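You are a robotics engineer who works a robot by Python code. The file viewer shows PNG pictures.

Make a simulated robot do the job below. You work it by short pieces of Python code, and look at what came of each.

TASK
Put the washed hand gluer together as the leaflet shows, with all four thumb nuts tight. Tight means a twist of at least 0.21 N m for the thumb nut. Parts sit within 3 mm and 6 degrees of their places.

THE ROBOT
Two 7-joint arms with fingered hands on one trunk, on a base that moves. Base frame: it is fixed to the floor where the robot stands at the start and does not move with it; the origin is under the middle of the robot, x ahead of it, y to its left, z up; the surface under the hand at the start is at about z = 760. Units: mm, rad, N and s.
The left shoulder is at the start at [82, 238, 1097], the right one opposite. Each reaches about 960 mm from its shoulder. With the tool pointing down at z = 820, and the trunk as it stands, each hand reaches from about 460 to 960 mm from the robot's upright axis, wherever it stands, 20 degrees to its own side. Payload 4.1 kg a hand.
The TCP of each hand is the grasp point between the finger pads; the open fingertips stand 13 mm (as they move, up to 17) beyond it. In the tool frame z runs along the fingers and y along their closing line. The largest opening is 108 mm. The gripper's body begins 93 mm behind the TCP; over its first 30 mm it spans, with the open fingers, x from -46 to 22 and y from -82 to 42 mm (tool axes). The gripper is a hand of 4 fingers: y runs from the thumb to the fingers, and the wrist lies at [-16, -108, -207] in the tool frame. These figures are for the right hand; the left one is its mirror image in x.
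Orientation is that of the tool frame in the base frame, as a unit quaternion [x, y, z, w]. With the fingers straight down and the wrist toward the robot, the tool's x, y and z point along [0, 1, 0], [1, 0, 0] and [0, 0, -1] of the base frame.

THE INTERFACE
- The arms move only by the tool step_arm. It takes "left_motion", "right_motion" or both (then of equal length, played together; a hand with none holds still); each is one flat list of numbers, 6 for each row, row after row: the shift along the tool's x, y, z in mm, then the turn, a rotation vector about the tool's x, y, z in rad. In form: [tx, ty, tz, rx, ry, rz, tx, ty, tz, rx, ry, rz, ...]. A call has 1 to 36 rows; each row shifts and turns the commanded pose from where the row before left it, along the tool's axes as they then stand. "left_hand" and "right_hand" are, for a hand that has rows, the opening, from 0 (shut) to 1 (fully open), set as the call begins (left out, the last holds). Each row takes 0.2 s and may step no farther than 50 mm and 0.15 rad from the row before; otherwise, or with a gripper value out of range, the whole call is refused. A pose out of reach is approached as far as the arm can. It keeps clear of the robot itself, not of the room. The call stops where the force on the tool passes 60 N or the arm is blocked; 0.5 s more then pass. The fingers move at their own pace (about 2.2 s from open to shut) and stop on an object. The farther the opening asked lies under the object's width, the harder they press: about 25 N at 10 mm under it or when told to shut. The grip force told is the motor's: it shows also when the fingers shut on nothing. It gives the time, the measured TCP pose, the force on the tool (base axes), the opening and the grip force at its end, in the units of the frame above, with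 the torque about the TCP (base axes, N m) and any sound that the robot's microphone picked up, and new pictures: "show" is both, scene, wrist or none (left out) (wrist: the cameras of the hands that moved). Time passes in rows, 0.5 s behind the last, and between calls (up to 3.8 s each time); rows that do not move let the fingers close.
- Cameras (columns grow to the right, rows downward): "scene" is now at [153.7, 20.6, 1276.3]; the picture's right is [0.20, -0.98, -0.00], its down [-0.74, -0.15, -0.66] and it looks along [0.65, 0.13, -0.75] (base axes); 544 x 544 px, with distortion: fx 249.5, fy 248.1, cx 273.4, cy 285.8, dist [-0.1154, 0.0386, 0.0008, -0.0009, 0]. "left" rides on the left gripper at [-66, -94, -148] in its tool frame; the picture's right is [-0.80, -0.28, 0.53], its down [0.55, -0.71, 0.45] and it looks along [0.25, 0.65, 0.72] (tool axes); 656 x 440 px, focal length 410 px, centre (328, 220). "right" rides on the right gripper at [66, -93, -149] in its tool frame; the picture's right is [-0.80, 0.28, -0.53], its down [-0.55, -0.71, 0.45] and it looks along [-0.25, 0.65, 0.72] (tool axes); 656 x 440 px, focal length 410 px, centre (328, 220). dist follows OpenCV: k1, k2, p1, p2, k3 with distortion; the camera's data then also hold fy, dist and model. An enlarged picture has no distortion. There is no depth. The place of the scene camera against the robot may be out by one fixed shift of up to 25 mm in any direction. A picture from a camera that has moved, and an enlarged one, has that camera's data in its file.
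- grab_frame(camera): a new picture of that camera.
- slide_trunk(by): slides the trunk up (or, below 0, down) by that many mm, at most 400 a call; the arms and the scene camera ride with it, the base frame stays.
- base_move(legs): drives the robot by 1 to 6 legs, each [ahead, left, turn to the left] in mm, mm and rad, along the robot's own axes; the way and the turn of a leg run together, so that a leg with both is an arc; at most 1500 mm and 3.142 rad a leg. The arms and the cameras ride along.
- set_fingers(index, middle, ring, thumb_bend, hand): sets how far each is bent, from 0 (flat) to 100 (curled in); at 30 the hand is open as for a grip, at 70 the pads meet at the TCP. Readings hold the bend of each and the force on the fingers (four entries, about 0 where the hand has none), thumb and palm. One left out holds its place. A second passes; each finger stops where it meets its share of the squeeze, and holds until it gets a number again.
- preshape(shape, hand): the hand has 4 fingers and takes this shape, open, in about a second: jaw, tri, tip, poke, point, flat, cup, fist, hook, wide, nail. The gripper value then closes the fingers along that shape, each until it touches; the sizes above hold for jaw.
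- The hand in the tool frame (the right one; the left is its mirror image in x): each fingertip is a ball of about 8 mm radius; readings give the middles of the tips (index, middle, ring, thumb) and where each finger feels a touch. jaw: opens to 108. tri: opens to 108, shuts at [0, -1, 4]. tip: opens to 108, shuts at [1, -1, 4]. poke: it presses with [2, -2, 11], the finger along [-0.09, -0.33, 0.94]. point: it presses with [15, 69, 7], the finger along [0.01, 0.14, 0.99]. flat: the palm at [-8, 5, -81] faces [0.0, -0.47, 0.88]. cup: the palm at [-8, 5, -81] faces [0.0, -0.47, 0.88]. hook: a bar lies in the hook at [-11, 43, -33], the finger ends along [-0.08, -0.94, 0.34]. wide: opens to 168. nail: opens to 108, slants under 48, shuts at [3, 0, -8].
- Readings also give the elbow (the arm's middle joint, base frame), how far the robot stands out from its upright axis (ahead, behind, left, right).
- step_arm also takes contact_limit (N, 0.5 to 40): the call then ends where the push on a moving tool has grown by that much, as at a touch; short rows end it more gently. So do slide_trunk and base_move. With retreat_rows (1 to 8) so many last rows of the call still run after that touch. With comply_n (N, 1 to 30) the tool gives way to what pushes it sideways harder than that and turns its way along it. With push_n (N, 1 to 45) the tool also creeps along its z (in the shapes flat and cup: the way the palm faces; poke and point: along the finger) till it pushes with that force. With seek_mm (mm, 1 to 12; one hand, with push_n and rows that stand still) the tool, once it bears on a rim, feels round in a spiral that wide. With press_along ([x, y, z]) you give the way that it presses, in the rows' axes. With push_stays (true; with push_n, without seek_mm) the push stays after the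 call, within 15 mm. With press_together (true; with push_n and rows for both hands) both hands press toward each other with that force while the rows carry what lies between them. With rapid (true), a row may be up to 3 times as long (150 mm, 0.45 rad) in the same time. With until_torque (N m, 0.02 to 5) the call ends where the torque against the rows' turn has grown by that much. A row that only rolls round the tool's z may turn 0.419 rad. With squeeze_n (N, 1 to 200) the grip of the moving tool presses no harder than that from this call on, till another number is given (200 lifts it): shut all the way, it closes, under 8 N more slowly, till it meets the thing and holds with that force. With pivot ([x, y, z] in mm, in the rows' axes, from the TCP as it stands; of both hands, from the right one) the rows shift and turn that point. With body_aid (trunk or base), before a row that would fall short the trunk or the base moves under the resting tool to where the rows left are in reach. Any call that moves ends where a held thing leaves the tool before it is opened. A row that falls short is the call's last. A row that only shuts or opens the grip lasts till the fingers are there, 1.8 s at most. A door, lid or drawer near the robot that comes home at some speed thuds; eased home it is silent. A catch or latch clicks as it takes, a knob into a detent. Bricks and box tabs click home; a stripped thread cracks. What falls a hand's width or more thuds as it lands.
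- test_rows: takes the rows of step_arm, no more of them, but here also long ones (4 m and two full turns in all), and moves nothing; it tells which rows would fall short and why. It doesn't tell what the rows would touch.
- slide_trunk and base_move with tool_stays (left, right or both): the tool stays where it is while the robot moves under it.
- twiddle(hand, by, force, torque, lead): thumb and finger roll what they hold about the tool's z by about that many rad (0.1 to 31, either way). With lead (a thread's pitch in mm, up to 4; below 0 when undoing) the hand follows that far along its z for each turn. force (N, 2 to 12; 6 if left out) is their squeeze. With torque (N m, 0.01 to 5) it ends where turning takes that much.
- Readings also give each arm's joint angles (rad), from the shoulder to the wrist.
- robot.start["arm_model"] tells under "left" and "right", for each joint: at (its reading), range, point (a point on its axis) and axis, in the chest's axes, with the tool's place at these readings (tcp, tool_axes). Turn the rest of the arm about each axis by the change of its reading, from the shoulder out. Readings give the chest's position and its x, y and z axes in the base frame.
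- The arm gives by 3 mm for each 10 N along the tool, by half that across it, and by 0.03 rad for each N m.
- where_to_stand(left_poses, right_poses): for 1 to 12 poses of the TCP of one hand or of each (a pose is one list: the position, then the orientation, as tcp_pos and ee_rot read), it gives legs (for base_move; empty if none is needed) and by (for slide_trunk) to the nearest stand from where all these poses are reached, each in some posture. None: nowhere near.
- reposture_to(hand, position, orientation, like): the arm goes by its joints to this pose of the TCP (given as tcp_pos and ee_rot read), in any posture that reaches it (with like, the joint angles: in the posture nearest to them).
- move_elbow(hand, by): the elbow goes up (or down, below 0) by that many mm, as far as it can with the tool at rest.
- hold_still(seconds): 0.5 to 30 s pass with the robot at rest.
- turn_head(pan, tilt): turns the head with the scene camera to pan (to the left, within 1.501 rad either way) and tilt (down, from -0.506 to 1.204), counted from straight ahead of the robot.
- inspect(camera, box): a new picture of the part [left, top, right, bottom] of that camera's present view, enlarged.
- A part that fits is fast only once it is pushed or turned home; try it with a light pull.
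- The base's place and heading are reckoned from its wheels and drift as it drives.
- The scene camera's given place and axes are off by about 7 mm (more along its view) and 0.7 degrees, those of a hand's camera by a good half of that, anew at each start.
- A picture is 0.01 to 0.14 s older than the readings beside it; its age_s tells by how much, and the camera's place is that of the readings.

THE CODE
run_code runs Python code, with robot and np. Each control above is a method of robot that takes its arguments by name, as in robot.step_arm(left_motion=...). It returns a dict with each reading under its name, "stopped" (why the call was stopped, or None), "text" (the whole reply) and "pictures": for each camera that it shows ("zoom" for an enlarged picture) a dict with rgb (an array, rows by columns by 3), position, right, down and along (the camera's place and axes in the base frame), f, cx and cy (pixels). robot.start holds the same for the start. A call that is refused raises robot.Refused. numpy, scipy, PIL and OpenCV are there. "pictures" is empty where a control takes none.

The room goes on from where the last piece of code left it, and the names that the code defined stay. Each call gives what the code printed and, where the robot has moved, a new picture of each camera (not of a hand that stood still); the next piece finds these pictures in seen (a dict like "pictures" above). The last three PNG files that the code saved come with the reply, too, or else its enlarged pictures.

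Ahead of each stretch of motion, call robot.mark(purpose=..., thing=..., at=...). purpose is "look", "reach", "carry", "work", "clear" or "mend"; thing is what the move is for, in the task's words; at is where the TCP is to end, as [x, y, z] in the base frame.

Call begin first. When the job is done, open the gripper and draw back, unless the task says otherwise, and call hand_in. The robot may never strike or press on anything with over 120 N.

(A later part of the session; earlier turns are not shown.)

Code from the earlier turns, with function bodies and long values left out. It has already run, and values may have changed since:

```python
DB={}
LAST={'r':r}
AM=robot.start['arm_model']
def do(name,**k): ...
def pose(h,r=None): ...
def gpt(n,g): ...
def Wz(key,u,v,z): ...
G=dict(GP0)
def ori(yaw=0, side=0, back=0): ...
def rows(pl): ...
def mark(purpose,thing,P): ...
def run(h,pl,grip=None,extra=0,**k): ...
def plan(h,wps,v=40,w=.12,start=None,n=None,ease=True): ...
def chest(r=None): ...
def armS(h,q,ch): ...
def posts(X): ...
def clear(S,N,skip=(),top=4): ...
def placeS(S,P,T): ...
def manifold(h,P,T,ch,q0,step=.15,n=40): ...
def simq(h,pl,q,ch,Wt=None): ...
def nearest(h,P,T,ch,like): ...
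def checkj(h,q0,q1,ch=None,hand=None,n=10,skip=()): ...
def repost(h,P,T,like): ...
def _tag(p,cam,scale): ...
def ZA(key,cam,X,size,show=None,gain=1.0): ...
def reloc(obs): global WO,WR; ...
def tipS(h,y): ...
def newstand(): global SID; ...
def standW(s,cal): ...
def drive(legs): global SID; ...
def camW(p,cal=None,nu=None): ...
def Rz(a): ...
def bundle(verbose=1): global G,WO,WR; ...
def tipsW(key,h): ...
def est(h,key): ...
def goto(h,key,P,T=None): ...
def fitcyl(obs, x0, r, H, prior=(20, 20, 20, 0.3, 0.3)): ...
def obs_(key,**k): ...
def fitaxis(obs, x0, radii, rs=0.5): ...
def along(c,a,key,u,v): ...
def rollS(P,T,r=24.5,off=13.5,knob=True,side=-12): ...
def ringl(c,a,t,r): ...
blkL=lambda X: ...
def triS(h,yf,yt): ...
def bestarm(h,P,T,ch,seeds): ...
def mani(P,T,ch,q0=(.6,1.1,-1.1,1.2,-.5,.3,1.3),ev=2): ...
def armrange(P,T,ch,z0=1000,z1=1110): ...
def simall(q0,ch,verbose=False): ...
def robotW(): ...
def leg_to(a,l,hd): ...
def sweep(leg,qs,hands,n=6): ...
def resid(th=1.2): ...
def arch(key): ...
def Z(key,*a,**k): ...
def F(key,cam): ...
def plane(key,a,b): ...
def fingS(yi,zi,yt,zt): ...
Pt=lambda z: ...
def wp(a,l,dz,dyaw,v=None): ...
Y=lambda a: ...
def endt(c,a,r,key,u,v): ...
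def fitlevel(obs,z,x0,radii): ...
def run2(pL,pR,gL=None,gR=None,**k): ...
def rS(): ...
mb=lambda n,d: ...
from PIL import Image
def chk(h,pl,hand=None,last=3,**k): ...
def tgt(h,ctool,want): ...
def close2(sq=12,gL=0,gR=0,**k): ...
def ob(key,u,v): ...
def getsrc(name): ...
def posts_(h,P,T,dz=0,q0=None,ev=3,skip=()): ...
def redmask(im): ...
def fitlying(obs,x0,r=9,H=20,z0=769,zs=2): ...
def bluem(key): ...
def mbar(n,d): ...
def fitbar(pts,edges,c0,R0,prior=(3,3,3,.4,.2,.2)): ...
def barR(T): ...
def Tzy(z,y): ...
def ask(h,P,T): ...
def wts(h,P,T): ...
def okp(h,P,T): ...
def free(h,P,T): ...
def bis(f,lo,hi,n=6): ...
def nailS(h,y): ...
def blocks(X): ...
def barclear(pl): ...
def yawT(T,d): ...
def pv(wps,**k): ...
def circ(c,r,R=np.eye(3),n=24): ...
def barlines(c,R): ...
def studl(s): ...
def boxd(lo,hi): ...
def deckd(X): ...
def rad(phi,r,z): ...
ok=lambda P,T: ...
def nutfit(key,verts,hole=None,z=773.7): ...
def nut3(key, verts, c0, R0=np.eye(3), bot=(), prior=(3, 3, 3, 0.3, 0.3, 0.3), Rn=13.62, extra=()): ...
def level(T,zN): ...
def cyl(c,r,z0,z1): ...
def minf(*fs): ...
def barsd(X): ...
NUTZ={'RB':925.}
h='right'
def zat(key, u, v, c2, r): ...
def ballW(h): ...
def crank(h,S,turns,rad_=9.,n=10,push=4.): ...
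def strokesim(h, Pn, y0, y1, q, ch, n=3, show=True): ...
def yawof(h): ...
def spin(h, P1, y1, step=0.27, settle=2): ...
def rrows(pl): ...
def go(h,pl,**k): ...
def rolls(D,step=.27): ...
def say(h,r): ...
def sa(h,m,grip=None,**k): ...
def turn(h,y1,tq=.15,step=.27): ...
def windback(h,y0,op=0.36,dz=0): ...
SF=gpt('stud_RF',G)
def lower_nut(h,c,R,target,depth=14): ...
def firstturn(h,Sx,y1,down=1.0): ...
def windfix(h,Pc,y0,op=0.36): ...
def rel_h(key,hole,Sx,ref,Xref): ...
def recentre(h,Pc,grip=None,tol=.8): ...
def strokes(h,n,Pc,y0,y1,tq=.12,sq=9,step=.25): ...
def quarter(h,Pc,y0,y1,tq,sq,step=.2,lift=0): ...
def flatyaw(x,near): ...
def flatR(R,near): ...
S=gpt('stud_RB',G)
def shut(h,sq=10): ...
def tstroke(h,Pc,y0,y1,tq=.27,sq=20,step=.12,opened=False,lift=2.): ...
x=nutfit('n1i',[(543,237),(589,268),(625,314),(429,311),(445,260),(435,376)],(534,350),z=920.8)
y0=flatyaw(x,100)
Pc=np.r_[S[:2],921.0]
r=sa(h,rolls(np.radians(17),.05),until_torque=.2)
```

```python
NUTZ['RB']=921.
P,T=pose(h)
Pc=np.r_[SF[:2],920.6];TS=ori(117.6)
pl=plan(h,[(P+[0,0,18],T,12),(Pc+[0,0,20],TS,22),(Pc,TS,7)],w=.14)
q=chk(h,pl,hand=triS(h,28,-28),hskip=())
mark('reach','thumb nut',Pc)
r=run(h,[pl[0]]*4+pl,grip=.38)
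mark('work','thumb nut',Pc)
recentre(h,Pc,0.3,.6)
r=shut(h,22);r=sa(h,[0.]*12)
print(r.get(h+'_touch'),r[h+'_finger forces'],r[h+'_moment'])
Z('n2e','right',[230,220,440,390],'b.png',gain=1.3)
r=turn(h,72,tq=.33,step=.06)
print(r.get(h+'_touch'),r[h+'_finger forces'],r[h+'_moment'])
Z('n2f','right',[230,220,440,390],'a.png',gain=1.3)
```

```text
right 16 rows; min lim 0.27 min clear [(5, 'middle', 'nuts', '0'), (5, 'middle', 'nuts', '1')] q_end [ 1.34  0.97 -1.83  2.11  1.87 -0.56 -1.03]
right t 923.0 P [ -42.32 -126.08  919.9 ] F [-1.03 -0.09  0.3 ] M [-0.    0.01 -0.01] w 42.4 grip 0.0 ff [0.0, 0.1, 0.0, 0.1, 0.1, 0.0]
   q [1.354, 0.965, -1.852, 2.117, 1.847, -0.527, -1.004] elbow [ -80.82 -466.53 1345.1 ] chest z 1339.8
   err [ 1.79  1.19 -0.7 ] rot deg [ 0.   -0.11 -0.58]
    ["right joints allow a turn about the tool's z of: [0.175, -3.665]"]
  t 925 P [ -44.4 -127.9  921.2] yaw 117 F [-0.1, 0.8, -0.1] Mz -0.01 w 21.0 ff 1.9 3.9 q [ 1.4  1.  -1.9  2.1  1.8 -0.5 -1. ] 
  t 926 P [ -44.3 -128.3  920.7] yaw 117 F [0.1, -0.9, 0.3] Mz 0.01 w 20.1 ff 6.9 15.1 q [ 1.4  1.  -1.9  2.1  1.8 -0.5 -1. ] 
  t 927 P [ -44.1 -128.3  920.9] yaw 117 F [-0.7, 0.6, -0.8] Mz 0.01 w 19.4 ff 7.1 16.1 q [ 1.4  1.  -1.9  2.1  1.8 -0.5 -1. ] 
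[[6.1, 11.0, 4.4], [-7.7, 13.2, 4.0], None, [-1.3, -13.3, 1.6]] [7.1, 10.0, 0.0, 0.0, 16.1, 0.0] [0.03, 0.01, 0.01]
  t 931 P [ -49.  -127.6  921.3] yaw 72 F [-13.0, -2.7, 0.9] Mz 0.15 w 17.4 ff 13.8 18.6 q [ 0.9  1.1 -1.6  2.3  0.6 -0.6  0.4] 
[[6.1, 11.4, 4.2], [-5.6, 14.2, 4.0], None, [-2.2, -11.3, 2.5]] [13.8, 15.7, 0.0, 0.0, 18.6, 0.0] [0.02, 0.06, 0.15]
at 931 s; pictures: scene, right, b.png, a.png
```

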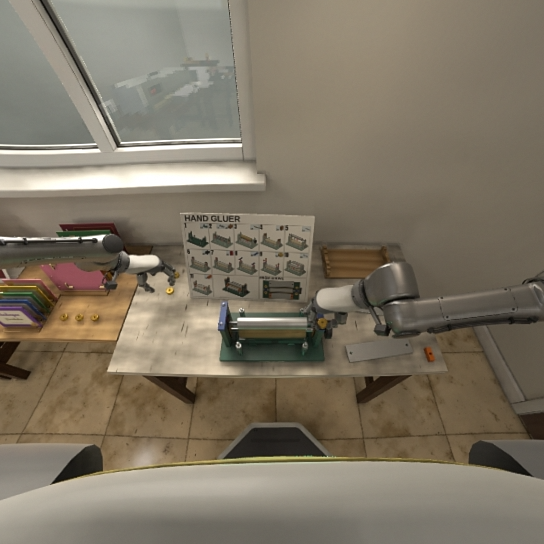

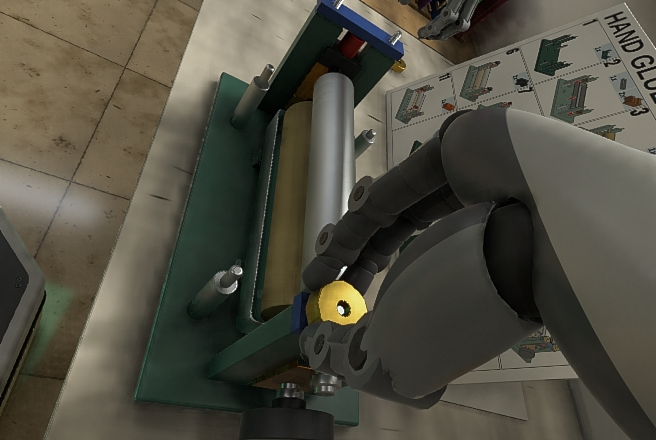

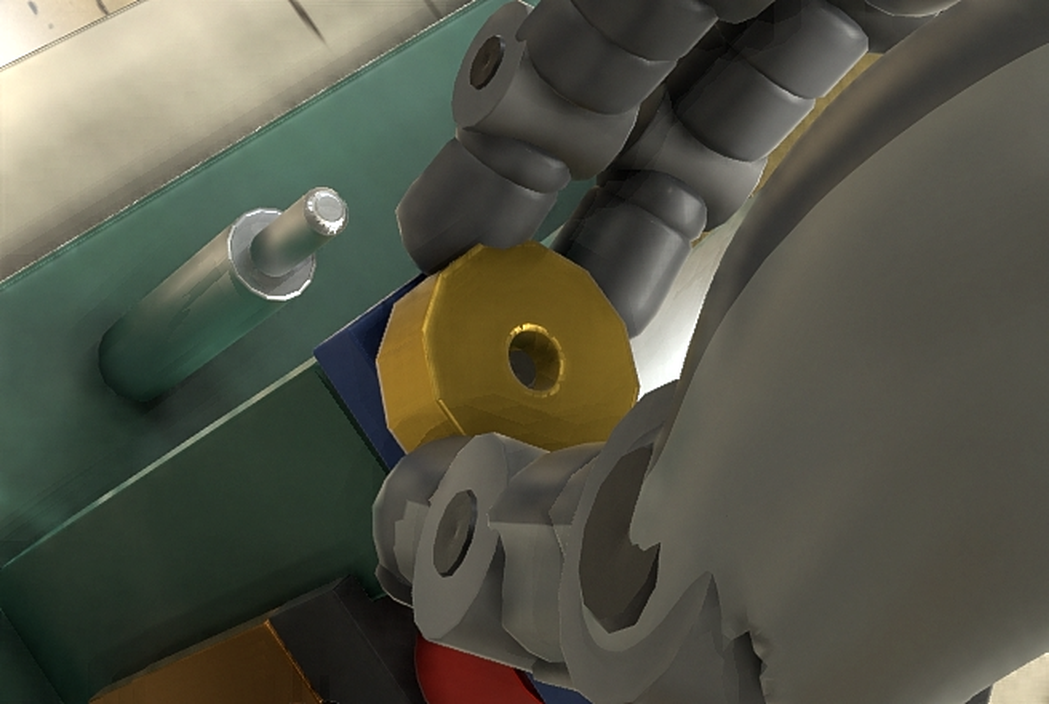

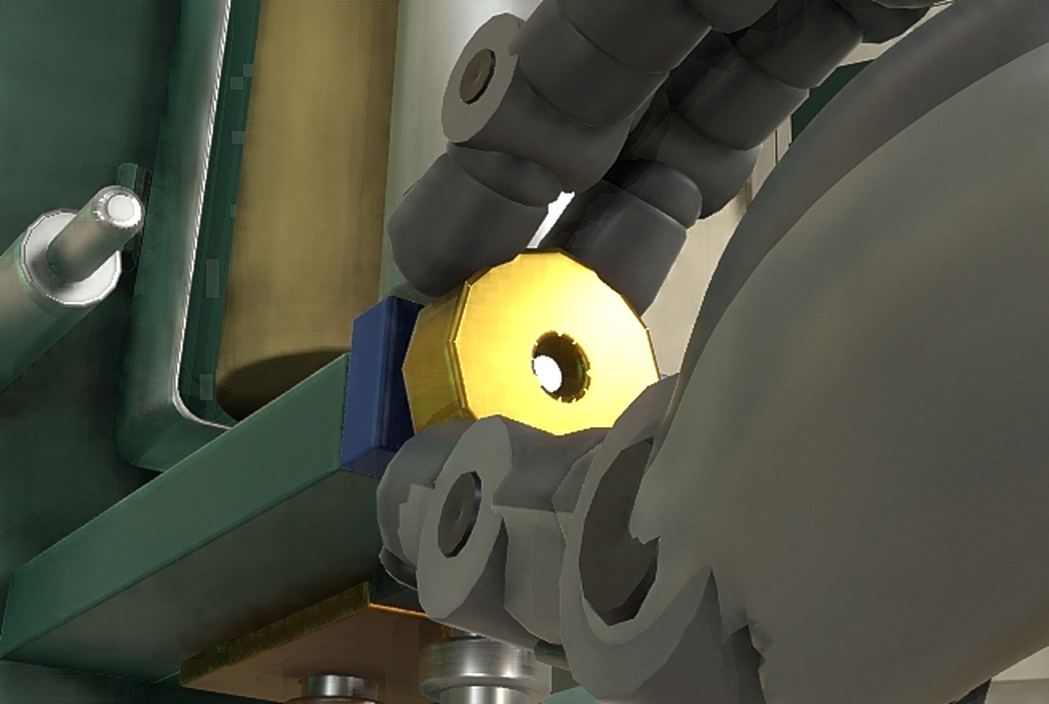

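```python
print(r['text'][r['text'].find('right_tcp'):])
x1=nutfit('n2e',[(537,242),(589,271),(622,321),(639,386),(422,335),(438,278),(438,400)],(536,360),z=920.8)
x2=nutfit('n2f',[(557,252),(613,285),(647,328),(452,340),(465,285),(508,260),(464,402)],(561,367),z=920.8)
```

```text
right_tcp_pos: [580.3, -35.1, 921.3]
right_ee_rot: [-0.056, 0.998, 0.001, 0.0]
right_wrist_force: [-13.0, -2.7, 0.9]
right_moment: [0.02, 0.06, 0.15]
right_width: 17.4
right_finger_force: 22.2
right_shape: tri
right_bend: [67.0, 62.0, 100.0, 62.0]
right_finger forces: [13.8, 15.7, 0.0, 0.0, 18.6, 0.0]
right_fingertips: [[10.0, 11.5, 4.3], [-8.5, 19.5, 4.1], [-27.1, -5.1, -70.8], [0.1, -17.6, 1.2]]
right_touch: [[6.1, 11.4, 4.2], [-5.6, 14.2, 4.0], -, [-2.2, -11.3, 2.5]]
right_joint angles: [0.869, 1.103, -1.573, 2.297, 0.623, -0.602, 0.415]
right_elbow: [635.4, -461.2, 1244.9]
right joints allow a turn about the tool's z of: [1.745, -0.524]
trunk travel left (down, up): [-848.0, 92.0]
robot x, y, heading: [134.2, -102.4, 0.424]
stands out: [672.0, 289.0, 617.0, 609.0]
chest position: [137.5, -98.8, 1340.4]
chest axes: [[0.9124, 0.4092, -0.0021], [-0.4092, 0.9124, -0.0009], [0.0016, 0.0017, 1.0]]
head pan, tilt: [0.0, 0.949]
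centre [ -44.7 -126. ] hole [ -44.7 -125.8] R 14.07 flat normal 0.6281272106804394 rms 0.23
centre [ -43.3 -127.1] hole [ -43.1 -126.9] R 13.71 flat normal 15.168959168228628 rms 0.38
at 931 s; pictures: none, as the robot has not moved
```

```python
Pc=np.r_[SF[:2],920.4]
r=sa(h,[0.]*6,grip=.36)
P,T=pose(h);y=yawof(h)
r=sa(h,rows([(P,T),(Pc,ori(y))])+rolls(-np.radians(105.2-y),.2),until_torque=.35)
recentre(h,Pc,0.3,.6)
r=shut(h,24);r=sa(h,[0.]*12)
ims=[]
def snap(tag):
    Z(tag,'right' if h=='right' else 'left',[280,262,400,342] if h=='right' else [256,262,376,342],None);ims.append(DB[tag]['rgb'])
snap('s0')
for k in range(3):
    r=sa(h,[0,0,0,0,0,.05,0,0,0,0,0,.06,0,0,0,0,0,.03]);snap('s%d'%(k+1))
    if r['right_moment'][2]>.3:break
def sheet(ims,name):
    n=len(ims);im=Image.new('RGB',(656*2,440*((n+1)//2)))
    for i,a in enumerate(ims):im.paste(Image.fromarray(np.clip(a*1.3,0,255).astype('uint8')),(656*(i%2),440*(i//2)))
    im.save(name)
sheet(ims,'a.png')
print(r.get(h+'_touch'),r[h+'_finger forces'],r[h+'_moment'])
```

```text
t 933 P [ -47.  -126.6  920.6] yaw 72 F [-0.8, 0.6, -0.2] Mz 0.0 w 38.3 ff 0.0 0.0 q [ 0.9  1.1 -1.6  2.3  0.6 -0.6  0.4] 
  t 936 P [ -41.6 -128.2  920.3] yaw 105 F [0.4, -1.0, -0.9] Mz -0.01 w 38.4 ff 0.1 0.0 q [ 1.4  1.  -2.   2.2  1.6 -0.3 -0.6] 
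  t 938 P [ -43.2 -127.   920.4] yaw 105 F [-0.4, -0.1, -0.4] Mz -0.05 w 19.2 ff 11.8 19.6 q [ 1.4  1.  -2.1  2.2  1.6 -0.3 -0.6] 
  t 939 P [ -43.1 -127.   920.4] yaw 105 F [-0.5, -0.7, -0.1] Mz -0.04 w 18.6 ff 12.1 20.2 q [ 1.4  1.  -2.1  2.2  1.6 -0.3 -0.6] 
  t 940 P [ -43.  -126.9  920.5] yaw 98 F [2.6, 0.9, 0.0] Mz 0.12 w 17.8 ff 12.3 19.1 q [ 1.3  1.  -2.   2.2  1.2 -0.3 -0.2] 
  t 941 P [ -44.4 -127.5  920.2] yaw 90 F [2.0, 1.4, -0.1] Mz 0.27 w 17.7 ff 13.6 19.8 q [ 1.2  1.1 -1.8  2.2  0.9 -0.4  0. ] 
  t 942 P [ -47.4 -127.   920.2] yaw 82 F [-3.5, -1.8, -0.4] Mz 0.19 w 17.7 ff 14.0 20.2 q [ 1.   1.1 -1.7  2.3  0.8 -0.5  0.2] 
[[5.6, 11.3, 3.8], [-8.3, 11.8, 5.1], None, [-1.7, -13.0, 1.7]] [14.0, 13.1, 0.0, 0.0, 20.2, 0.0] [0.02, 0.01, 0.19]
at 942 s; pictures: scene, right, a.png
```

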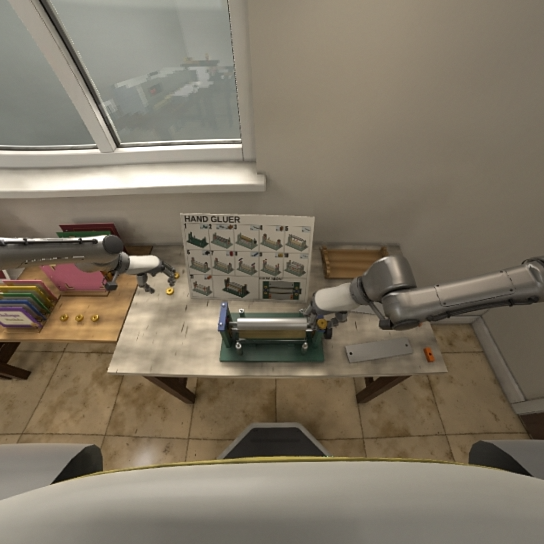

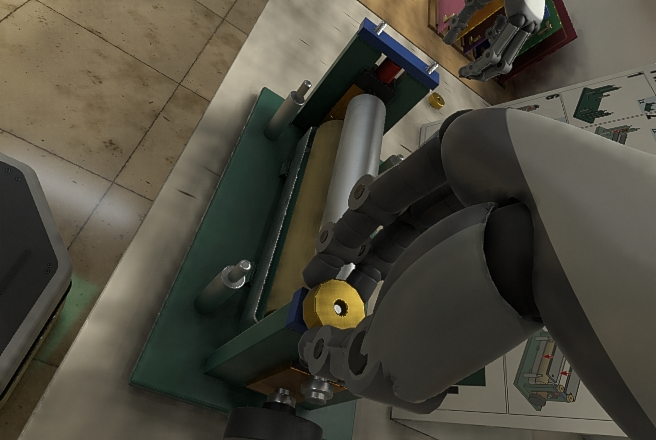

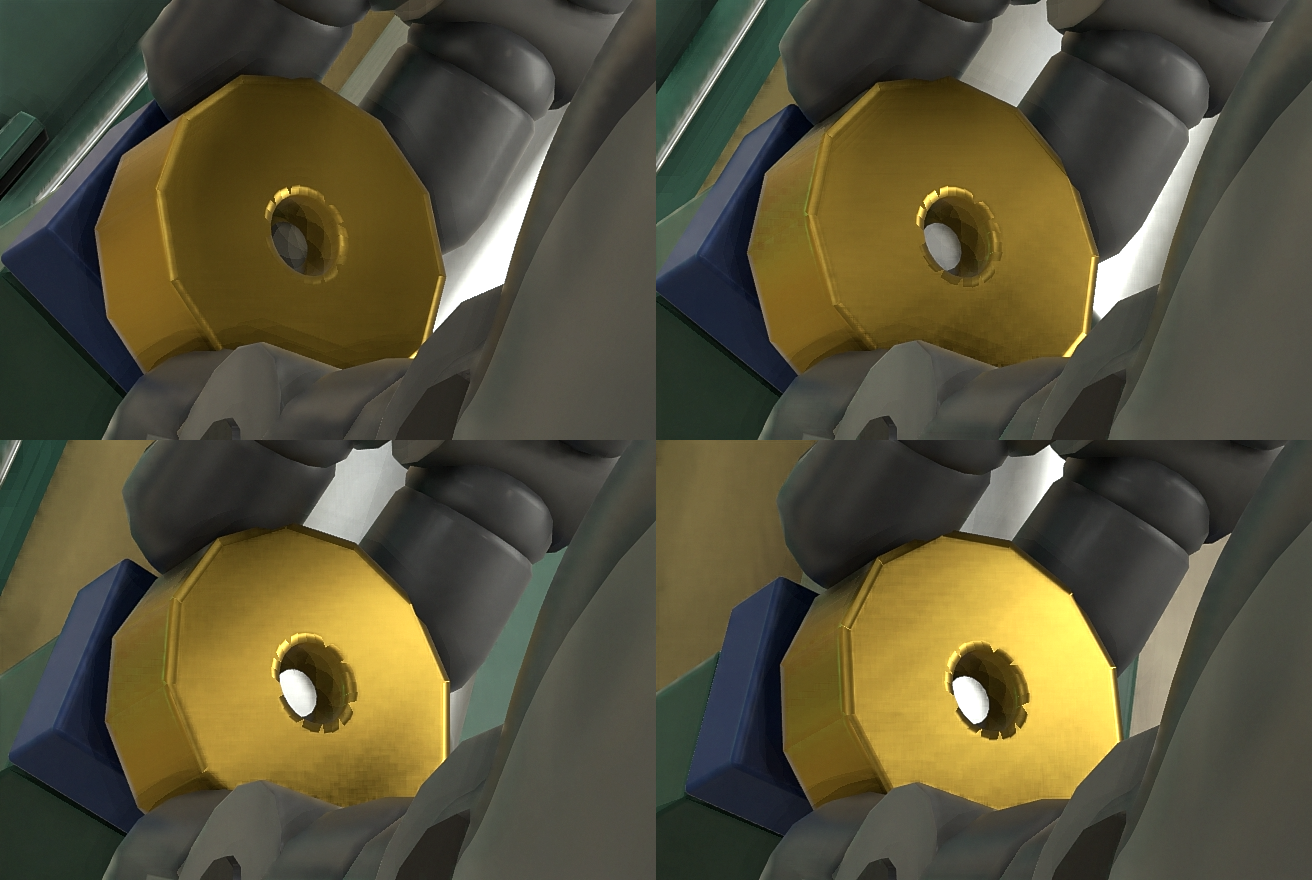

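```python
s=1.6
def V(l):return [(u*s,v*s) for u,v in l]
nutfit('s0',V([(245,77),(186,117),(161,190),(175,279),(428,192),(443,277),(379,120)]),(307*s,234*s),z=920.8)
nutfit('s1',V([(223,85),(171,131),(151,212),(181,304),(362,109),(418,183),(440,259),(433,335)]),(303*s,236*s),z=920.8)
nutfit('s2',V([(222,100),(177,160),(168,241),(205,331),(292,88),(358,107),(411,165),(446,241)]),(314*s,245*s),z=920.8)
nutfit('s3',V([(224,120),(189,188),(193,273),(288,97),(355,103),(415,156),(457,228),(464,300)]),(331*s,251*s),z=920.8);
```

```text
centre [ -42.9 -127.2] hole [ -42.9 -127.3] R 13.8 flat normal 15.954938184811041 rms 0.11
centre [ -43.2 -125.2] hole [ -43.2 -125.2] R 14.0 flat normal 15.126575358128893 rms 0.21
centre [ -43.2 -125.7] hole [ -43.3 -125.9] R 13.75 flat normal 14.613107955892247 rms 0.22
centre [ -42.5 -126. ] hole [ -42.6 -126.2] R 13.7 flat normal 15.254826735303538 rms 0.26
at 942 s; pictures: none, as the robot has not moved
```

```python
NUTZ['RF']=921.
P,T=pose(h)
PW=np.array([-40,-335,865.])
pl=plan(h,[(P+[2,0,22],T,12),(P+[0,-60,32],ori(70),35),(PW,ori(10),30)],v=40)
q=chk(h,pl,hand=triS(h,35,-35),hskip=())
mark('clear','thumb nut',PW)
r=run(h,[pl[0]]*4+pl,grip=.5)
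ZA('br','scene',np.array([-12,-127,910.]),60,'b.png')
ZA('nA','left',np.array([165.6,382.5,773.7]),60,'a.png')
for n,uv in dict(c1=(240,418),c2=(812,513),hole=(549,362),e1=(289,0),e2=(804,0)).items():print(n,Wz('p1e',*uv,767.4).round(1))
```

```text
right 16 rows; min lim 0.15 min clear [(13, 'middle', 'nuts', '0'), (13, 'thumb', 'nuts', '1')] q_end [ 0.2   1.28 -1.12  2.17 -0.01 -0.78  1.36]
right t 948.3 P [ -38.62 -335.48  864.4 ] F [0.25 0.55 0.2 ] M [0.02 0.   0.01] w 53.5 grip 0.1 ff [0.0, 0.1, 0.0, 0.0, 0.1, 0.1]
   q [0.213, 1.292, -1.136, 2.173, -0.017, -0.784, 1.388] elbow [-344.16 -602.23 1219.2 ] chest z 1341.1
   err [ 1.38 -0.48 -0.6 ] rot deg [ 0.02  0.16 -0.52]
    ["right joints allow a turn about the tool's z of: [1.396, -5.585]"]
c1 [  52.2 -447.1  767.4]
c2 [ 107.2 -455.8  767.4]
hole [  81.6 -439.7  767.4]
e1 [  59.7 -400.   767.4]
e2 [ 117.9 -390.   767.4]
at 948 s; pictures: scene, right, b.png, a.png
```

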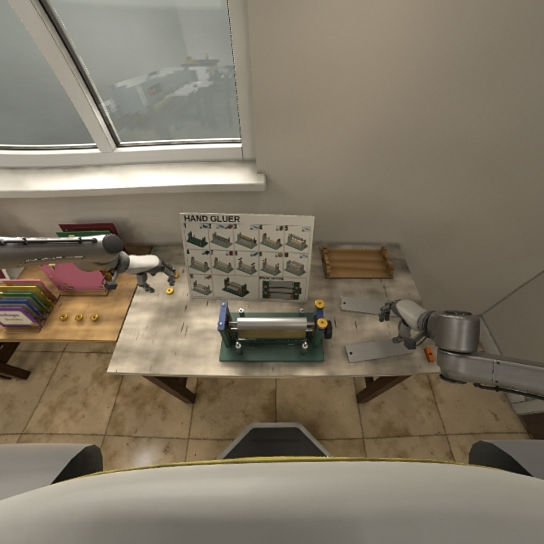

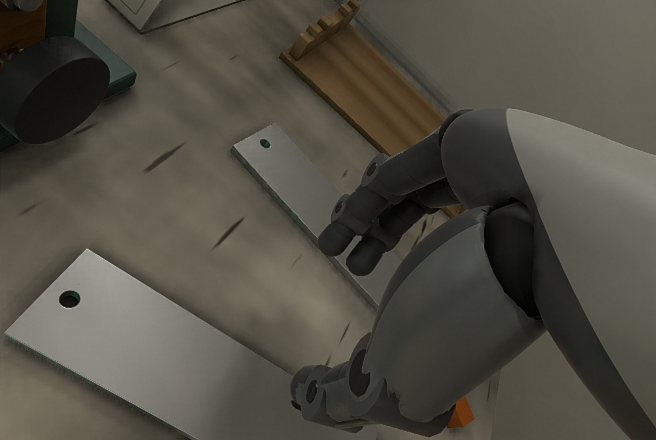

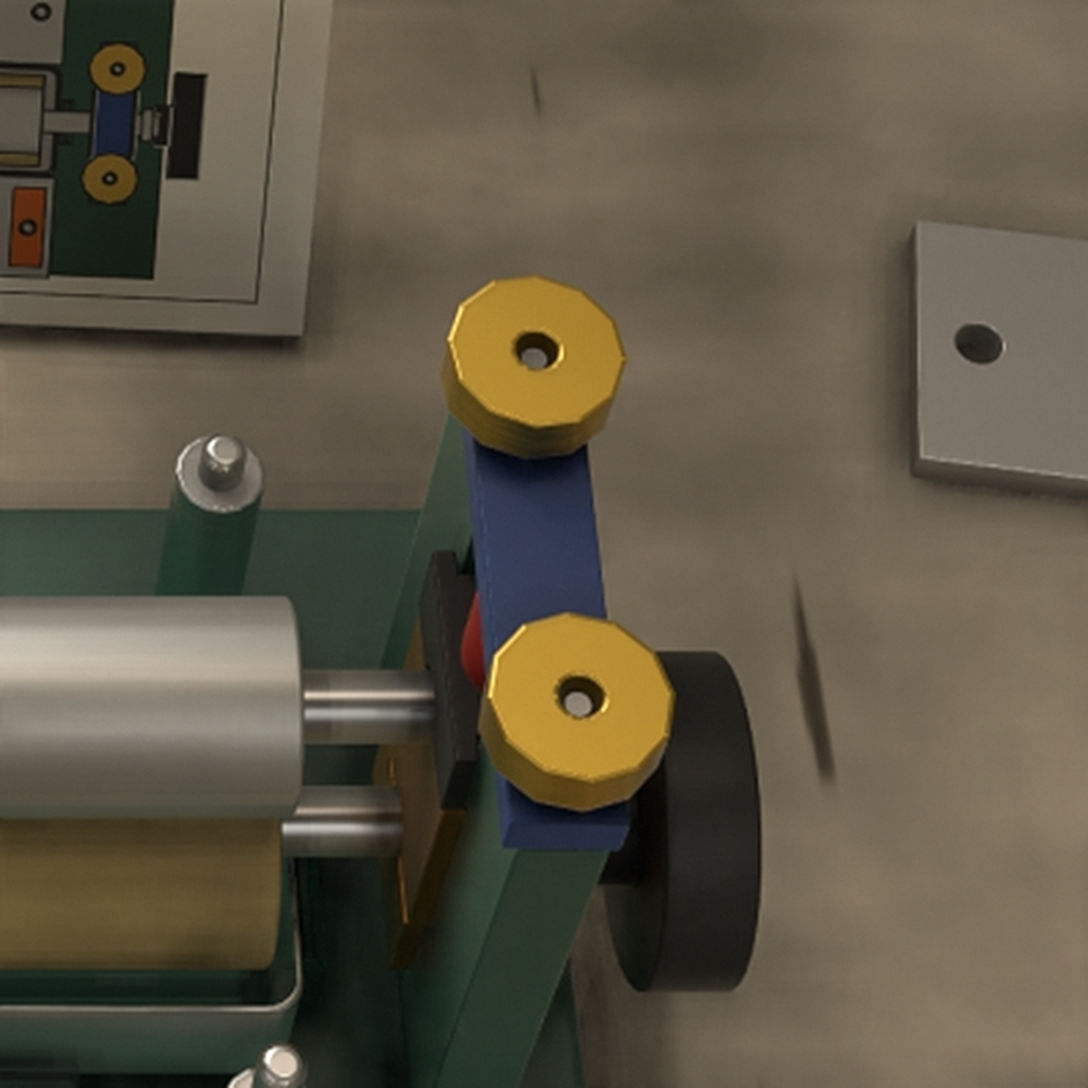

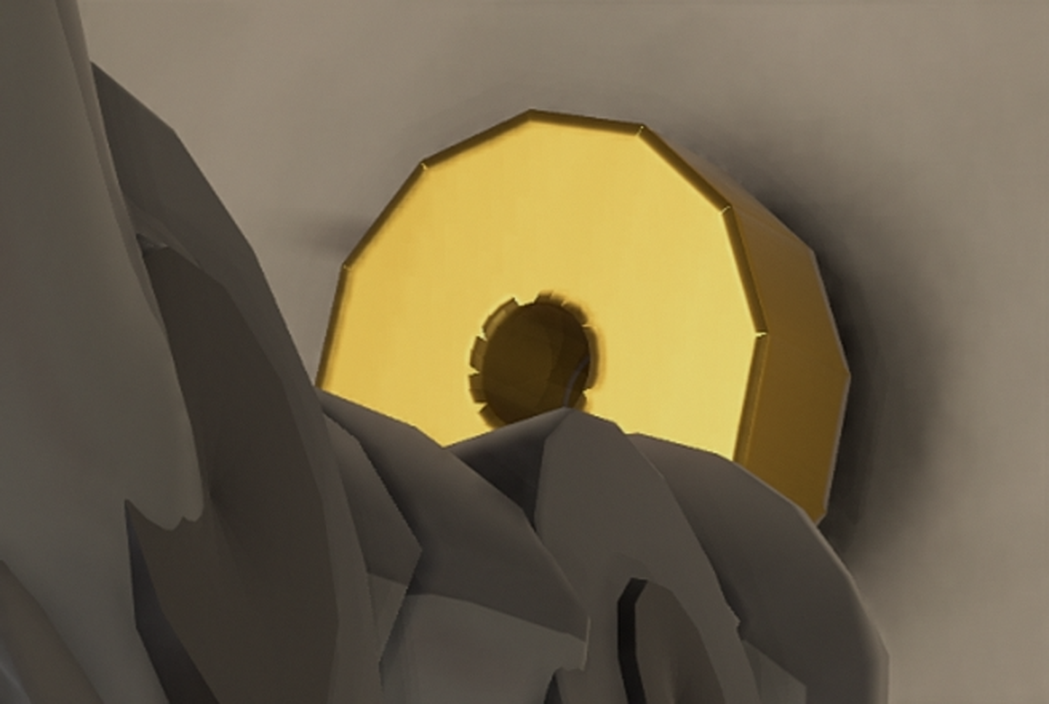

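```python
h='left'
xA=nutfit('nA',[(532,110),(640,130),(727,209),(764,334),(346,267),(424,166)],(534,364))
yaw=flatyaw(xA,-60);TN=ori(yaw);PN=np.r_[xA[:2],774.2]-TN@[0.3,-0.3,0]
pl=plan(h,[(PN+[-3,0,30],TN,20),(PN+[0,0,12],TN,8),(PN,TN,4)])
q=chk(h,pl,hand=triS(h,30,-30))
mark('reach','thumb nut',PN)
r=run(h,pl,grip=.42,contact_limit=4)
print(r['left_fingertips'])
Z('nAc','left',[226,230,406,360],'a.png',gain=1.2)
```

```text
centre [165.3 383.1] hole [165.4 383. ] R 13.67 flat normal 29.32742154344669 rms 0.08
left 12 rows; min lim 0.6 min clear [(32, 'index', 'leaflet', '10'), (32, 'index', 'leaflet', '11')] q_end [ 0.86  0.91 -1.36  1.03  2.27 -0.64 -1.32]
left t 952.6 P [165.17 381.95 774.3 ] F [-0.07 -0.41 -0.3 ] M [-0.02 -0.01 -0.04] w 45.4 grip 0.1 ff [0.0, 0.0, 0.0, 0.0, 0.0, 0.0]
   q [0.86, 0.913, -1.36, 1.021, 2.278, -0.653, -1.337] elbow [-136.15  479.36 1202.7 ] chest z 1341.1
   err [-0.02 -0.7   0.1 ] rot deg [-0.12  0.11 -0.15]
    ["left joints allow a turn about the tool's z of: [0.349, -0.873]"]
[[-10.2, 30.1, 3.8], [9.5, 30.0, 3.8], [27.1, -7.5, -59.6], [3.2, -31.7, 4.0]]
at 953 s; pictures: scene, left, a.png
```

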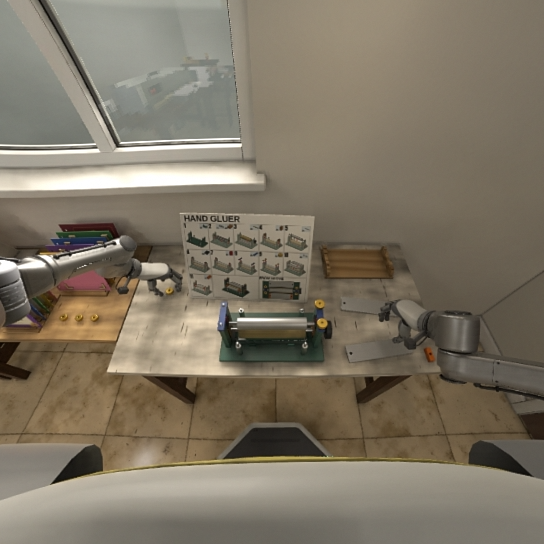

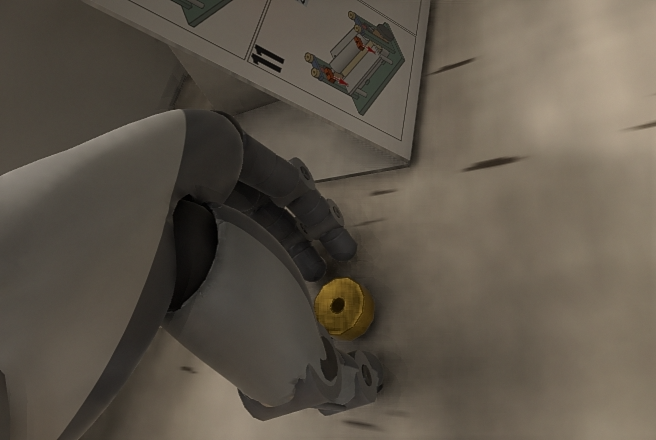

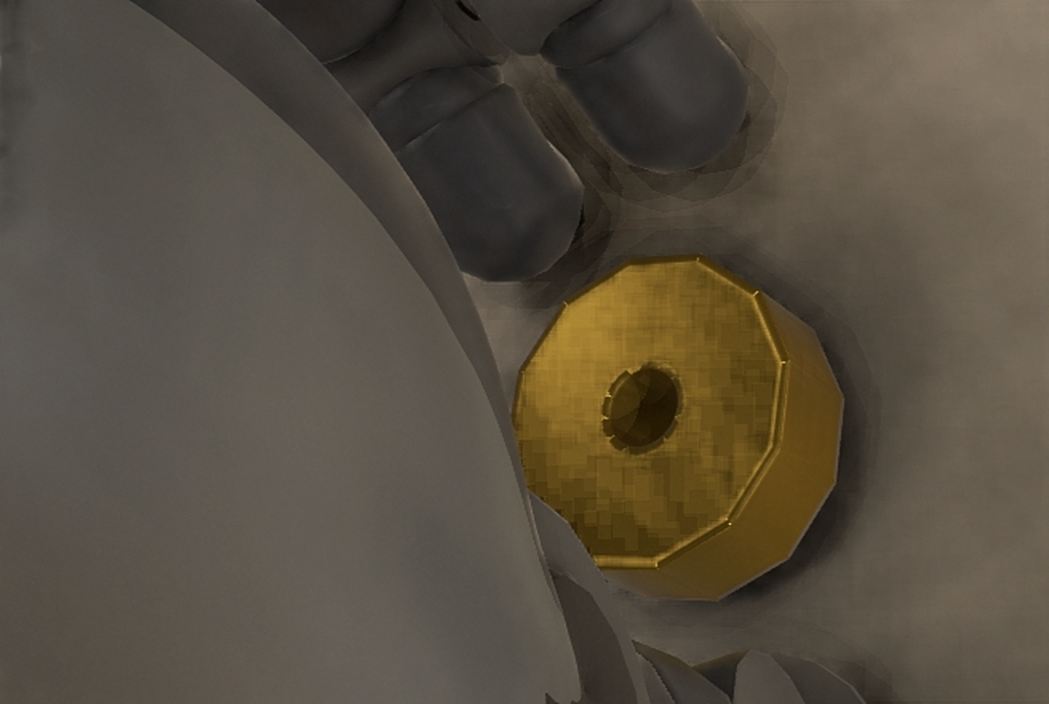

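```python
P,T=pose(h)
x=nutfit('nAc',[(629,266),(699,260),(756,294),(784,362),(773,448),(729,524),(657,566),(567,303),(522,372)],(643,407));print(T.T@(np.r_[x[:2],773.7]-P))
cp,C=chest();lo,hi=np.array(AM[h]['range']).T
Hs,HN=triS(h,28,-28);Hs=np.r_[Hs,[[-66,-94,-148,24]]];HN=HN+['cam']
for st_ in('LB','LF'):
    Pn=np.r_[gpt('stud_'+st_,G)[:2],923]
    for y0,y1 in((0,-180),(0,-210),(15,-195)):
        pl=plan(h,[((60,300,930),ori(-70)),(Pn,ori(-80)),(Pn,ori(y0))]);q=simq(h,pl,LAST['r'][h+'_joint angles'],(cp,C))[-1]
        print(st_,y0,y1,end=' ');Q=strokesim(h,Pn,y0,y1,q,(cp,C),show=False)
        print('    hand',min(clear(placeS(Hs,Pn,ori(y)),HN,('bars','posts'),1)[0] for y in np.linspace(y0,y1,15)))
```

```text
centre [166.8 382.2] hole [166.8 382.1] R 13.6 flat normal 29.367193794922656 rms 0.1
[1.56 0.61 0.6 ]
LB 0 -180 lim [1.42 1.11 0.38 0.25 0.72 0.52 0.94] min|q6| 0.1 step 0.72 (139, 'wrist', 'leaflet')
    hand (33, 'index', 'blocks')
LB 0 -210 lim [1.51 1.03 0.46 0.25 0.73 0.48 0.64] min|q6| 0.16 step 0.81 (139, 'wrist', 'leaflet')
    hand (33, 'index', 'blocks')
LB 15 -195 lim [1.41 1.06 0.36 0.25 0.72 0.29 0.79] min|q6| 0.09 step 0.81 (139, 'wrist', 'leaflet')
    hand (33, 'index', 'blocks')
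LF 0 -180 lim [1.43 1.16 0.41 0.12 0.75 0.42 1.04] min|q6| 0.22 step 0.82 (175, 'wrist', 'posts')
    hand (33, 'index', 'blocks')
LF 0 -210 lim [1.42 1.05 0.41 0.12 0.76 0.42 0.77] min|q6| 0.21 step 0.9 (175, 'wrist', 'posts')
    hand (33, 'index', 'blocks')
LF 15 -195 lim [ 0.97  0.44 -0.47  0.13 -0.93  0.19  0.91] min|q6| 0.29 step 0.85 (175, 'wrist', 'posts')
    hand (33, 'index', 'blocks')
at 953 s; pictures: none, as the robot has not moved
```

```python
Pn=np.r_[gpt('stud_LB',G)[:2],923]
pl=plan(h,[((60,300,930),ori(-70)),(Pn,ori(-90))]);q0=simq(h,pl,LAST['r'][h+'_joint angles'],(cp,C))[-1]
print(q0.round(2),armS(h,q0,(cp,C))[0][5,:3].round())
M=manifold(h,Pn,ori(-90),(cp,C),q0,step=.15,n=14)
for q in M[::3]:
    el=armS(h,q,(cp,C))[0][5,:3]
    qq=simq(h,[(Pn,ori(y)) for y in np.linspace(-90,0,8)],q,(cp,C))[-1]
    print(q.round(2),el.round(),end=' ');strokesim(h,Pn,0,-210,qq,(cp,C),n=4,show=False)
```

```text
[ 1.43  1.02 -2.03  2.08  1.56 -0.23 -0.43] [ -87.  466. 1373.]
[ 0.27  0.27 -0.19  2.01  0.99 -1.82 -0.87] [-271.  323.  993.] lim [ 1.14  0.2   1.68  0.32  1.41 -0.33  0.66] min|q6| 1.52 step 0.29 (135, 'wrist', 'leaflet')
[ 0.32  0.51 -0.39  2.03  1.14 -1.58 -0.74] [-257.  402. 1030.] lim [ 1.18  0.44  1.49  0.29  1.23 -0.19  0.7 ] min|q6| 1.27 step 0.31 (135, 'wrist', 'leaflet')
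[ 0.42  0.73 -0.61  2.04  1.26 -1.32 -0.64] [-232.  463. 1086.] lim [ 1.25  0.67  1.28  0.28  1.07 -0.05  0.71] min|q6| 0.93 step 0.41 (135, 'wrist', 'leaflet')
[ 0.58  0.91 -0.87  2.06  1.35 -1.06 -0.58] [-201.  500. 1152.] lim [1.35 0.86 1.04 0.27 0.9  0.1  0.68] min|q6| 0.61 step 0.56 (135, 'wrist', 'leaflet')
[ 0.78  1.02 -1.16  2.07  1.42 -0.83 -0.53] [-169.  514. 1216.] lim [1.46 1.02 0.46 0.27 0.73 0.25 0.64] min|q6| 0.16 step 0.79 (135, 'wrist', 'leaflet')
[ 1.01  1.07 -1.47  2.07  1.47 -0.61 -0.49] [-138.  510. 1276.] lim [1.52 1.02 0.46 0.27 0.73 0.39 0.64] min|q6| 0.16 step 0.8 (135, 'wrist', 'leaflet')
[ 1.25  1.06 -1.79  2.07  1.52 -0.4  -0.46] [-108.  490. 1331.] lim [1.52 1.02 0.46 0.27 0.73 0.47 0.64] min|q6| 0.16 step 0.8 (135, 'wrist', 'leaflet')
[ 1.47  1.   -2.09  2.07  1.61 -0.18 -0.46] [ -79.  455. 1382.] lim [1.52 1.02 0.46 0.27 0.73 0.47 0.64] min|q6| 0.16 step 0.8 (135, 'wrist', 'leaflet')
[ 1.59  0.92 -2.22  2.05  1.87 -0.07 -0.65] [ -61.  424. 1411.] lim [ 1.03  0.43 -0.48  0.34 -0.72  1.02  2.4 ] min|q6| 0.1 step 0.72 (140, 'wrist', 'leaflet')
[ 1.62  0.89 -2.22  2.02  2.21 -0.08 -0.94] [ -55.  411. 1420.] lim [ 1.03  0.43 -0.48  0.34 -0.75  0.5   0.63] min|q6| 0.0 step 0.66 (135, 'wrist', 'leaflet')
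at 953 s; pictures: none, as the robot has not moved
```

```python
P,T=pose(h)
r=sa(h,rows([(P,T),(P+T@[1.0,0.5,0],T)]),grip=.33);r=shut(h,8)
print(r['left_fingertips'],r.get('left_touch'))
P,T=pose(h);mark('carry','thumb nut',P+[0,0,30])
pl=plan(h,[(P+[0,0,6],T,3),(P+[-8,0,32],T,10)])
r=run(h,pl)
Z('nAe','left',[226,230,406,360],'a.png',gain=1.2)
P,T=pose(h);q0=np.array(r['left_joint angles']);cp,C=chest()
pl=plan(h,[((110,330,880),ori(-65)),((40,220,940),ori(-80)),(Pn+[0,0,15],ori(-90))])
for q in manifold(h,P,T,(cp,C),q0,step=.15,n=14)[::2]:
    qq=simq(h,pl,q,(cp,C))[-1];print(q.round(2),armS(h,q,(cp,C))[0][5,:3].round(),'->',qq.round(2),armS(h,qq,(cp,C))[0][5,:3].round())
```

```text
t 954 P [166.1 382.5 773.4] yaw -61 F [0.2, -0.7, -0.2] Mz -0.04 w 35.2 ff 0.1 0.1 q [ 0.9  0.9 -1.4  1.   2.3 -0.7 -1.3] 
  t 955 P [166.2 382.8 773.1] yaw -61 F [0.1, 0.3, -0.1] Mz 0.04 w 21.9 ff 3.6 7.3 q [ 0.9  0.9 -1.4  1.   2.3 -0.7 -1.3] 
[[-9.0, 18.0, 4.1], [9.9, 19.3, 4.4], [26.9, -6.7, -66.2], [0.0, -18.1, 3.3]] [[-6.5, 12.9, 4.1], [6.4, 13.5, 4.5], None, [0.2, -11.7, 3.6]]
left t 957.0 P [156.3 382.  808.3] F [ 0.07  0.41 -0.2 ] M [0.02 0.01 0.  ] w 21.7 grip 8.0 ff [3.3, 3.9, 0.0, 0.0, 7.0, 0.0]
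   q [0.897, 1.012, -1.408, 1.194, 2.244, -0.599, -1.232] elbow [-146.02  501.49 1233.4 ] chest z 1341.1
   left_touch [[-6.0, 12.7, 4.2], [6.7, 13.2, 3.3], None, [1.2, -12.4, 3.9]]
   err [-1.9  -0.79  3.2 ] rot deg [-0.  0.  0.]
    ["left joints allow a turn about the tool's z of: [0.698, -0.873]"]
[ 0.56  0.21  0.54  1.11  0.57 -1.61 -1.41] [-171.  306. 1043.] -> [ 0.36 -0.23  0.22  1.97  0.49 -2.23 -1.28] [-254.  144. 1000.]
[ 0.5   0.29  0.35  1.14  0.74 -1.55 -1.31] [-189.  335. 1039.] -> [ 0.3  -0.04  0.05  2.01  0.73 -2.12 -1.07] [-265.  213.  985.]
[ 0.46  0.39  0.17  1.17  0.91 -1.46 -1.22] [-203.  369. 1043.] -> [ 0.28  0.17 -0.11  2.03  0.93 -1.94 -0.9 ] [-267.  289.  987.]
[ 0.44  0.5  -0.01  1.19  1.07 -1.36 -1.14] [-213.  403. 1054.] -> [ 0.3   0.38 -0.26  2.05  1.08 -1.75 -0.77] [-261.  360. 1009.]
[ 0.44  0.61 -0.2   1.21  1.23 -1.24 -1.08] [-217.  435. 1073.] -> [ 0.35  0.56 -0.42  2.06  1.19 -1.55 -0.69] [-248.  418. 1043.]
[ 0.46  0.72 -0.39  1.22  1.38 -1.11 -1.04] [-215.  463. 1097.] -> [ 0.42  0.72 -0.58  2.07  1.27 -1.36 -0.62] [-230.  461. 1085.]
[ 0.51  0.82 -0.59  1.22  1.53 -0.99 -1.02] [-208.  484. 1125.] -> [ 0.52  0.86 -0.75  2.08  1.34 -1.17 -0.58] [-210.  492. 1132.]
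[ 0.59  0.9  -0.79  1.23  1.69 -0.87 -1.03] [-196.  499. 1154.] -> [ 0.65  0.96 -0.95  2.08  1.39 -1.   -0.54] [-189.  510. 1180.]
[ 0.68  0.96 -0.99  1.22  1.85 -0.77 -1.06] [-182.  506. 1182.] -> [ 0.81  1.04 -1.18  2.09  1.44 -0.82 -0.51] [-165.  517. 1230.]
[ 0.78  0.99 -1.18  1.21  2.02 -0.68 -1.12] [-166.  507. 1207.] -> [ 1.02  1.09 -1.46  2.1   1.48 -0.63 -0.48] [-139.  513. 1284.]
[ 0.87  1.01 -1.37  1.19  2.2  -0.62 -1.21] [-149.  503. 1229.] -> [ 1.33  1.07 -1.86  2.1   1.56 -0.36 -0.45] [-102.  486. 1356.]
[ 0.97  1.   -1.53  1.16  2.4  -0.58 -1.32] [-133.  496. 1247.] -> [ 1.65  0.92 -2.23  2.06  2.14 -0.09 -0.87] [ -60.  416. 1430.]
[ 1.05  0.98 -1.68  1.11  2.6  -0.56 -1.45] [-118.  485. 1262.] -> [ 1.68  0.88 -2.23  2.    2.52 -0.11 -1.2 ] [ -54.  402. 1438.]
[ 1.11  0.95 -1.83  1.07  2.81 -0.56 -1.58] [-103.  473. 1273.] -> [ 1.7   0.86 -2.24  1.95  2.79 -0.14 -1.45] [ -50.  392. 1442.]
at 957 s; pictures: scene, left, a.png
```

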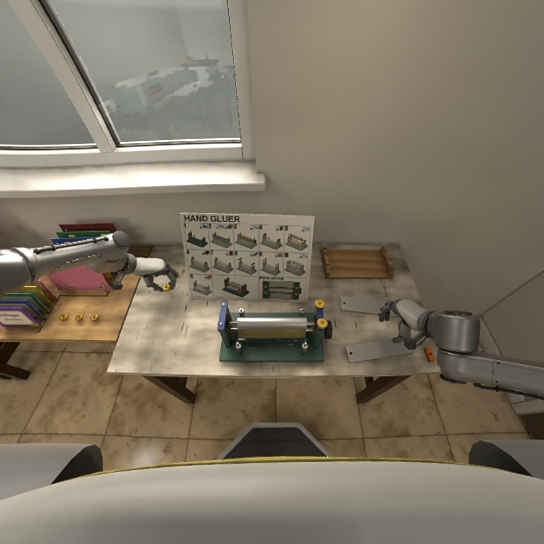

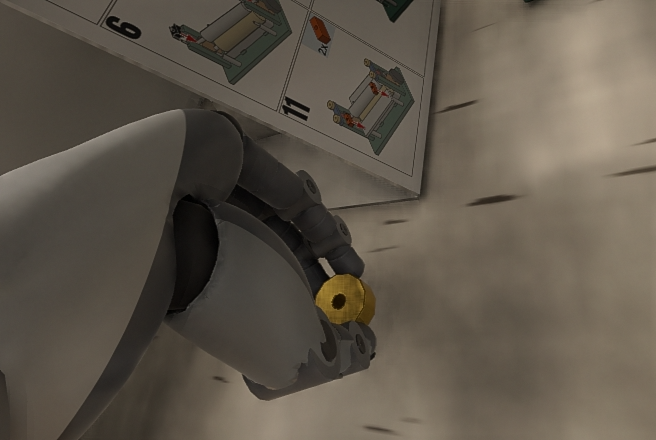

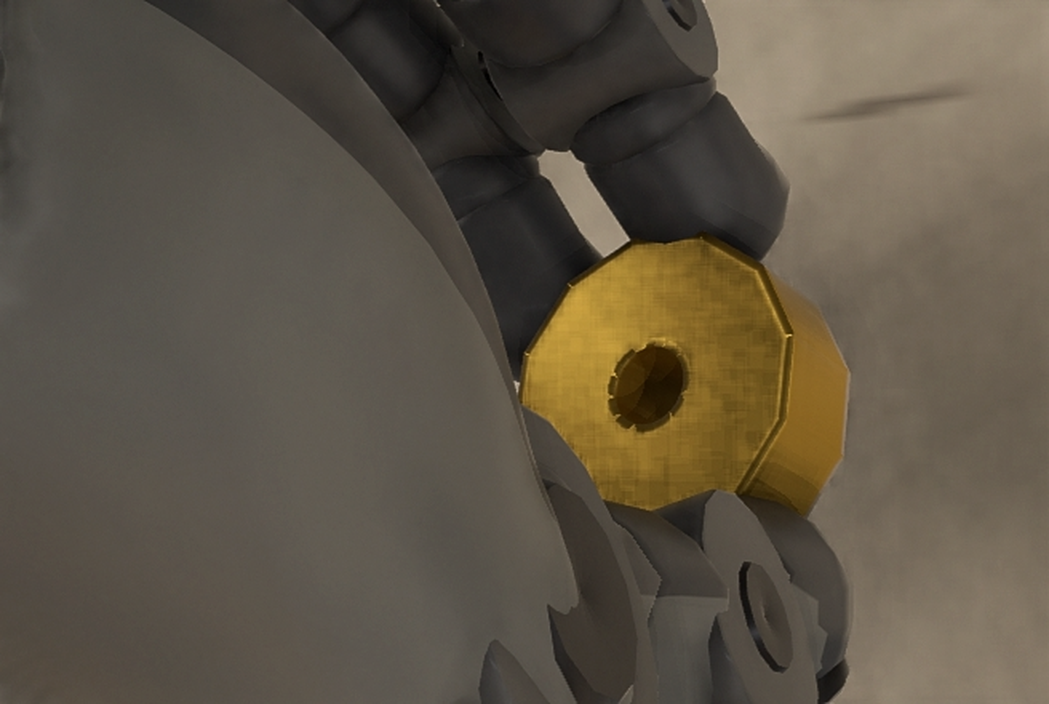

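```python
S=gpt('stud_LB',G);CN=np.array([0.3,0.3,-0.3]);TS=ori(-80);PS=S+[0,0,13.6+6]-TS@CN
mark('carry','thumb nut',PS)
r=do('move_elbow',hand=h,by=-90.);say(h,r)
pl=plan(h,[((85,360,865),ori(-62)),((25,240,942),ori(-75)),(PS+[0,22,8],TS,20),(PS,TS,8)],v=40)
Hs,HN=triS(h,19,-19)
q=chk(h,pl,hand=(Hs,HN),hskip=())
if min(clear(placeS(Hs,p,t),HN,('table',),1)[0][0] for p,t in pl)>12:
    r=run(h,pl)
Z('nAf','left',[226,220,466,390],'a.png',gain=1.2)
ZA('nAg','scene',S+[-25,-10,-5],60,'b.png')
Z('nAh','left',[380,190,570,380],'c.png',gain=1.3)
```

```text
t 958 P [156.3 381.1 804.9] yaw -61 F [-0.5, 0.2, -0.8] Mz 0.01 w 21.4 ff 3.5 7.0 q [ 0.6  0.9 -0.7  1.2  1.6 -0.9 -1. ] 
left 17 rows; min lim 0.36 min clear [(16, 'index', 'posts', '14'), (17, 'index', 'posts', '13')] q_end [ 0.56  0.94 -0.87  2.14  1.22 -1.02 -0.32]
left t 962.2 P [ 19.39 142.87 939.2 ] F [0. 0. 0.] M [0.02 0.   0.03] w 20.3 grip 8.1 ff [3.0, 4.0, 0.0, 0.0, 6.6, 0.0]
   q [0.545, 0.939, -0.862, 2.147, 1.201, -1.021, -0.326] elbow [-214.63  511.86 1150.6 ] chest z 1339.2
   left_touch [[-5.9, 13.1, 4.1], [6.9, 13.7, 3.7], None, [0.9, -12.0, 3.0]]
   err [1.16 0.21 1.28] rot deg [ 0.17 -0.48 -0.24]
    ["left joints allow a turn about the tool's z of: [4.014, -2.443]"]
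at 962 s; pictures: scene, left, a.png, b.png, c.png
```

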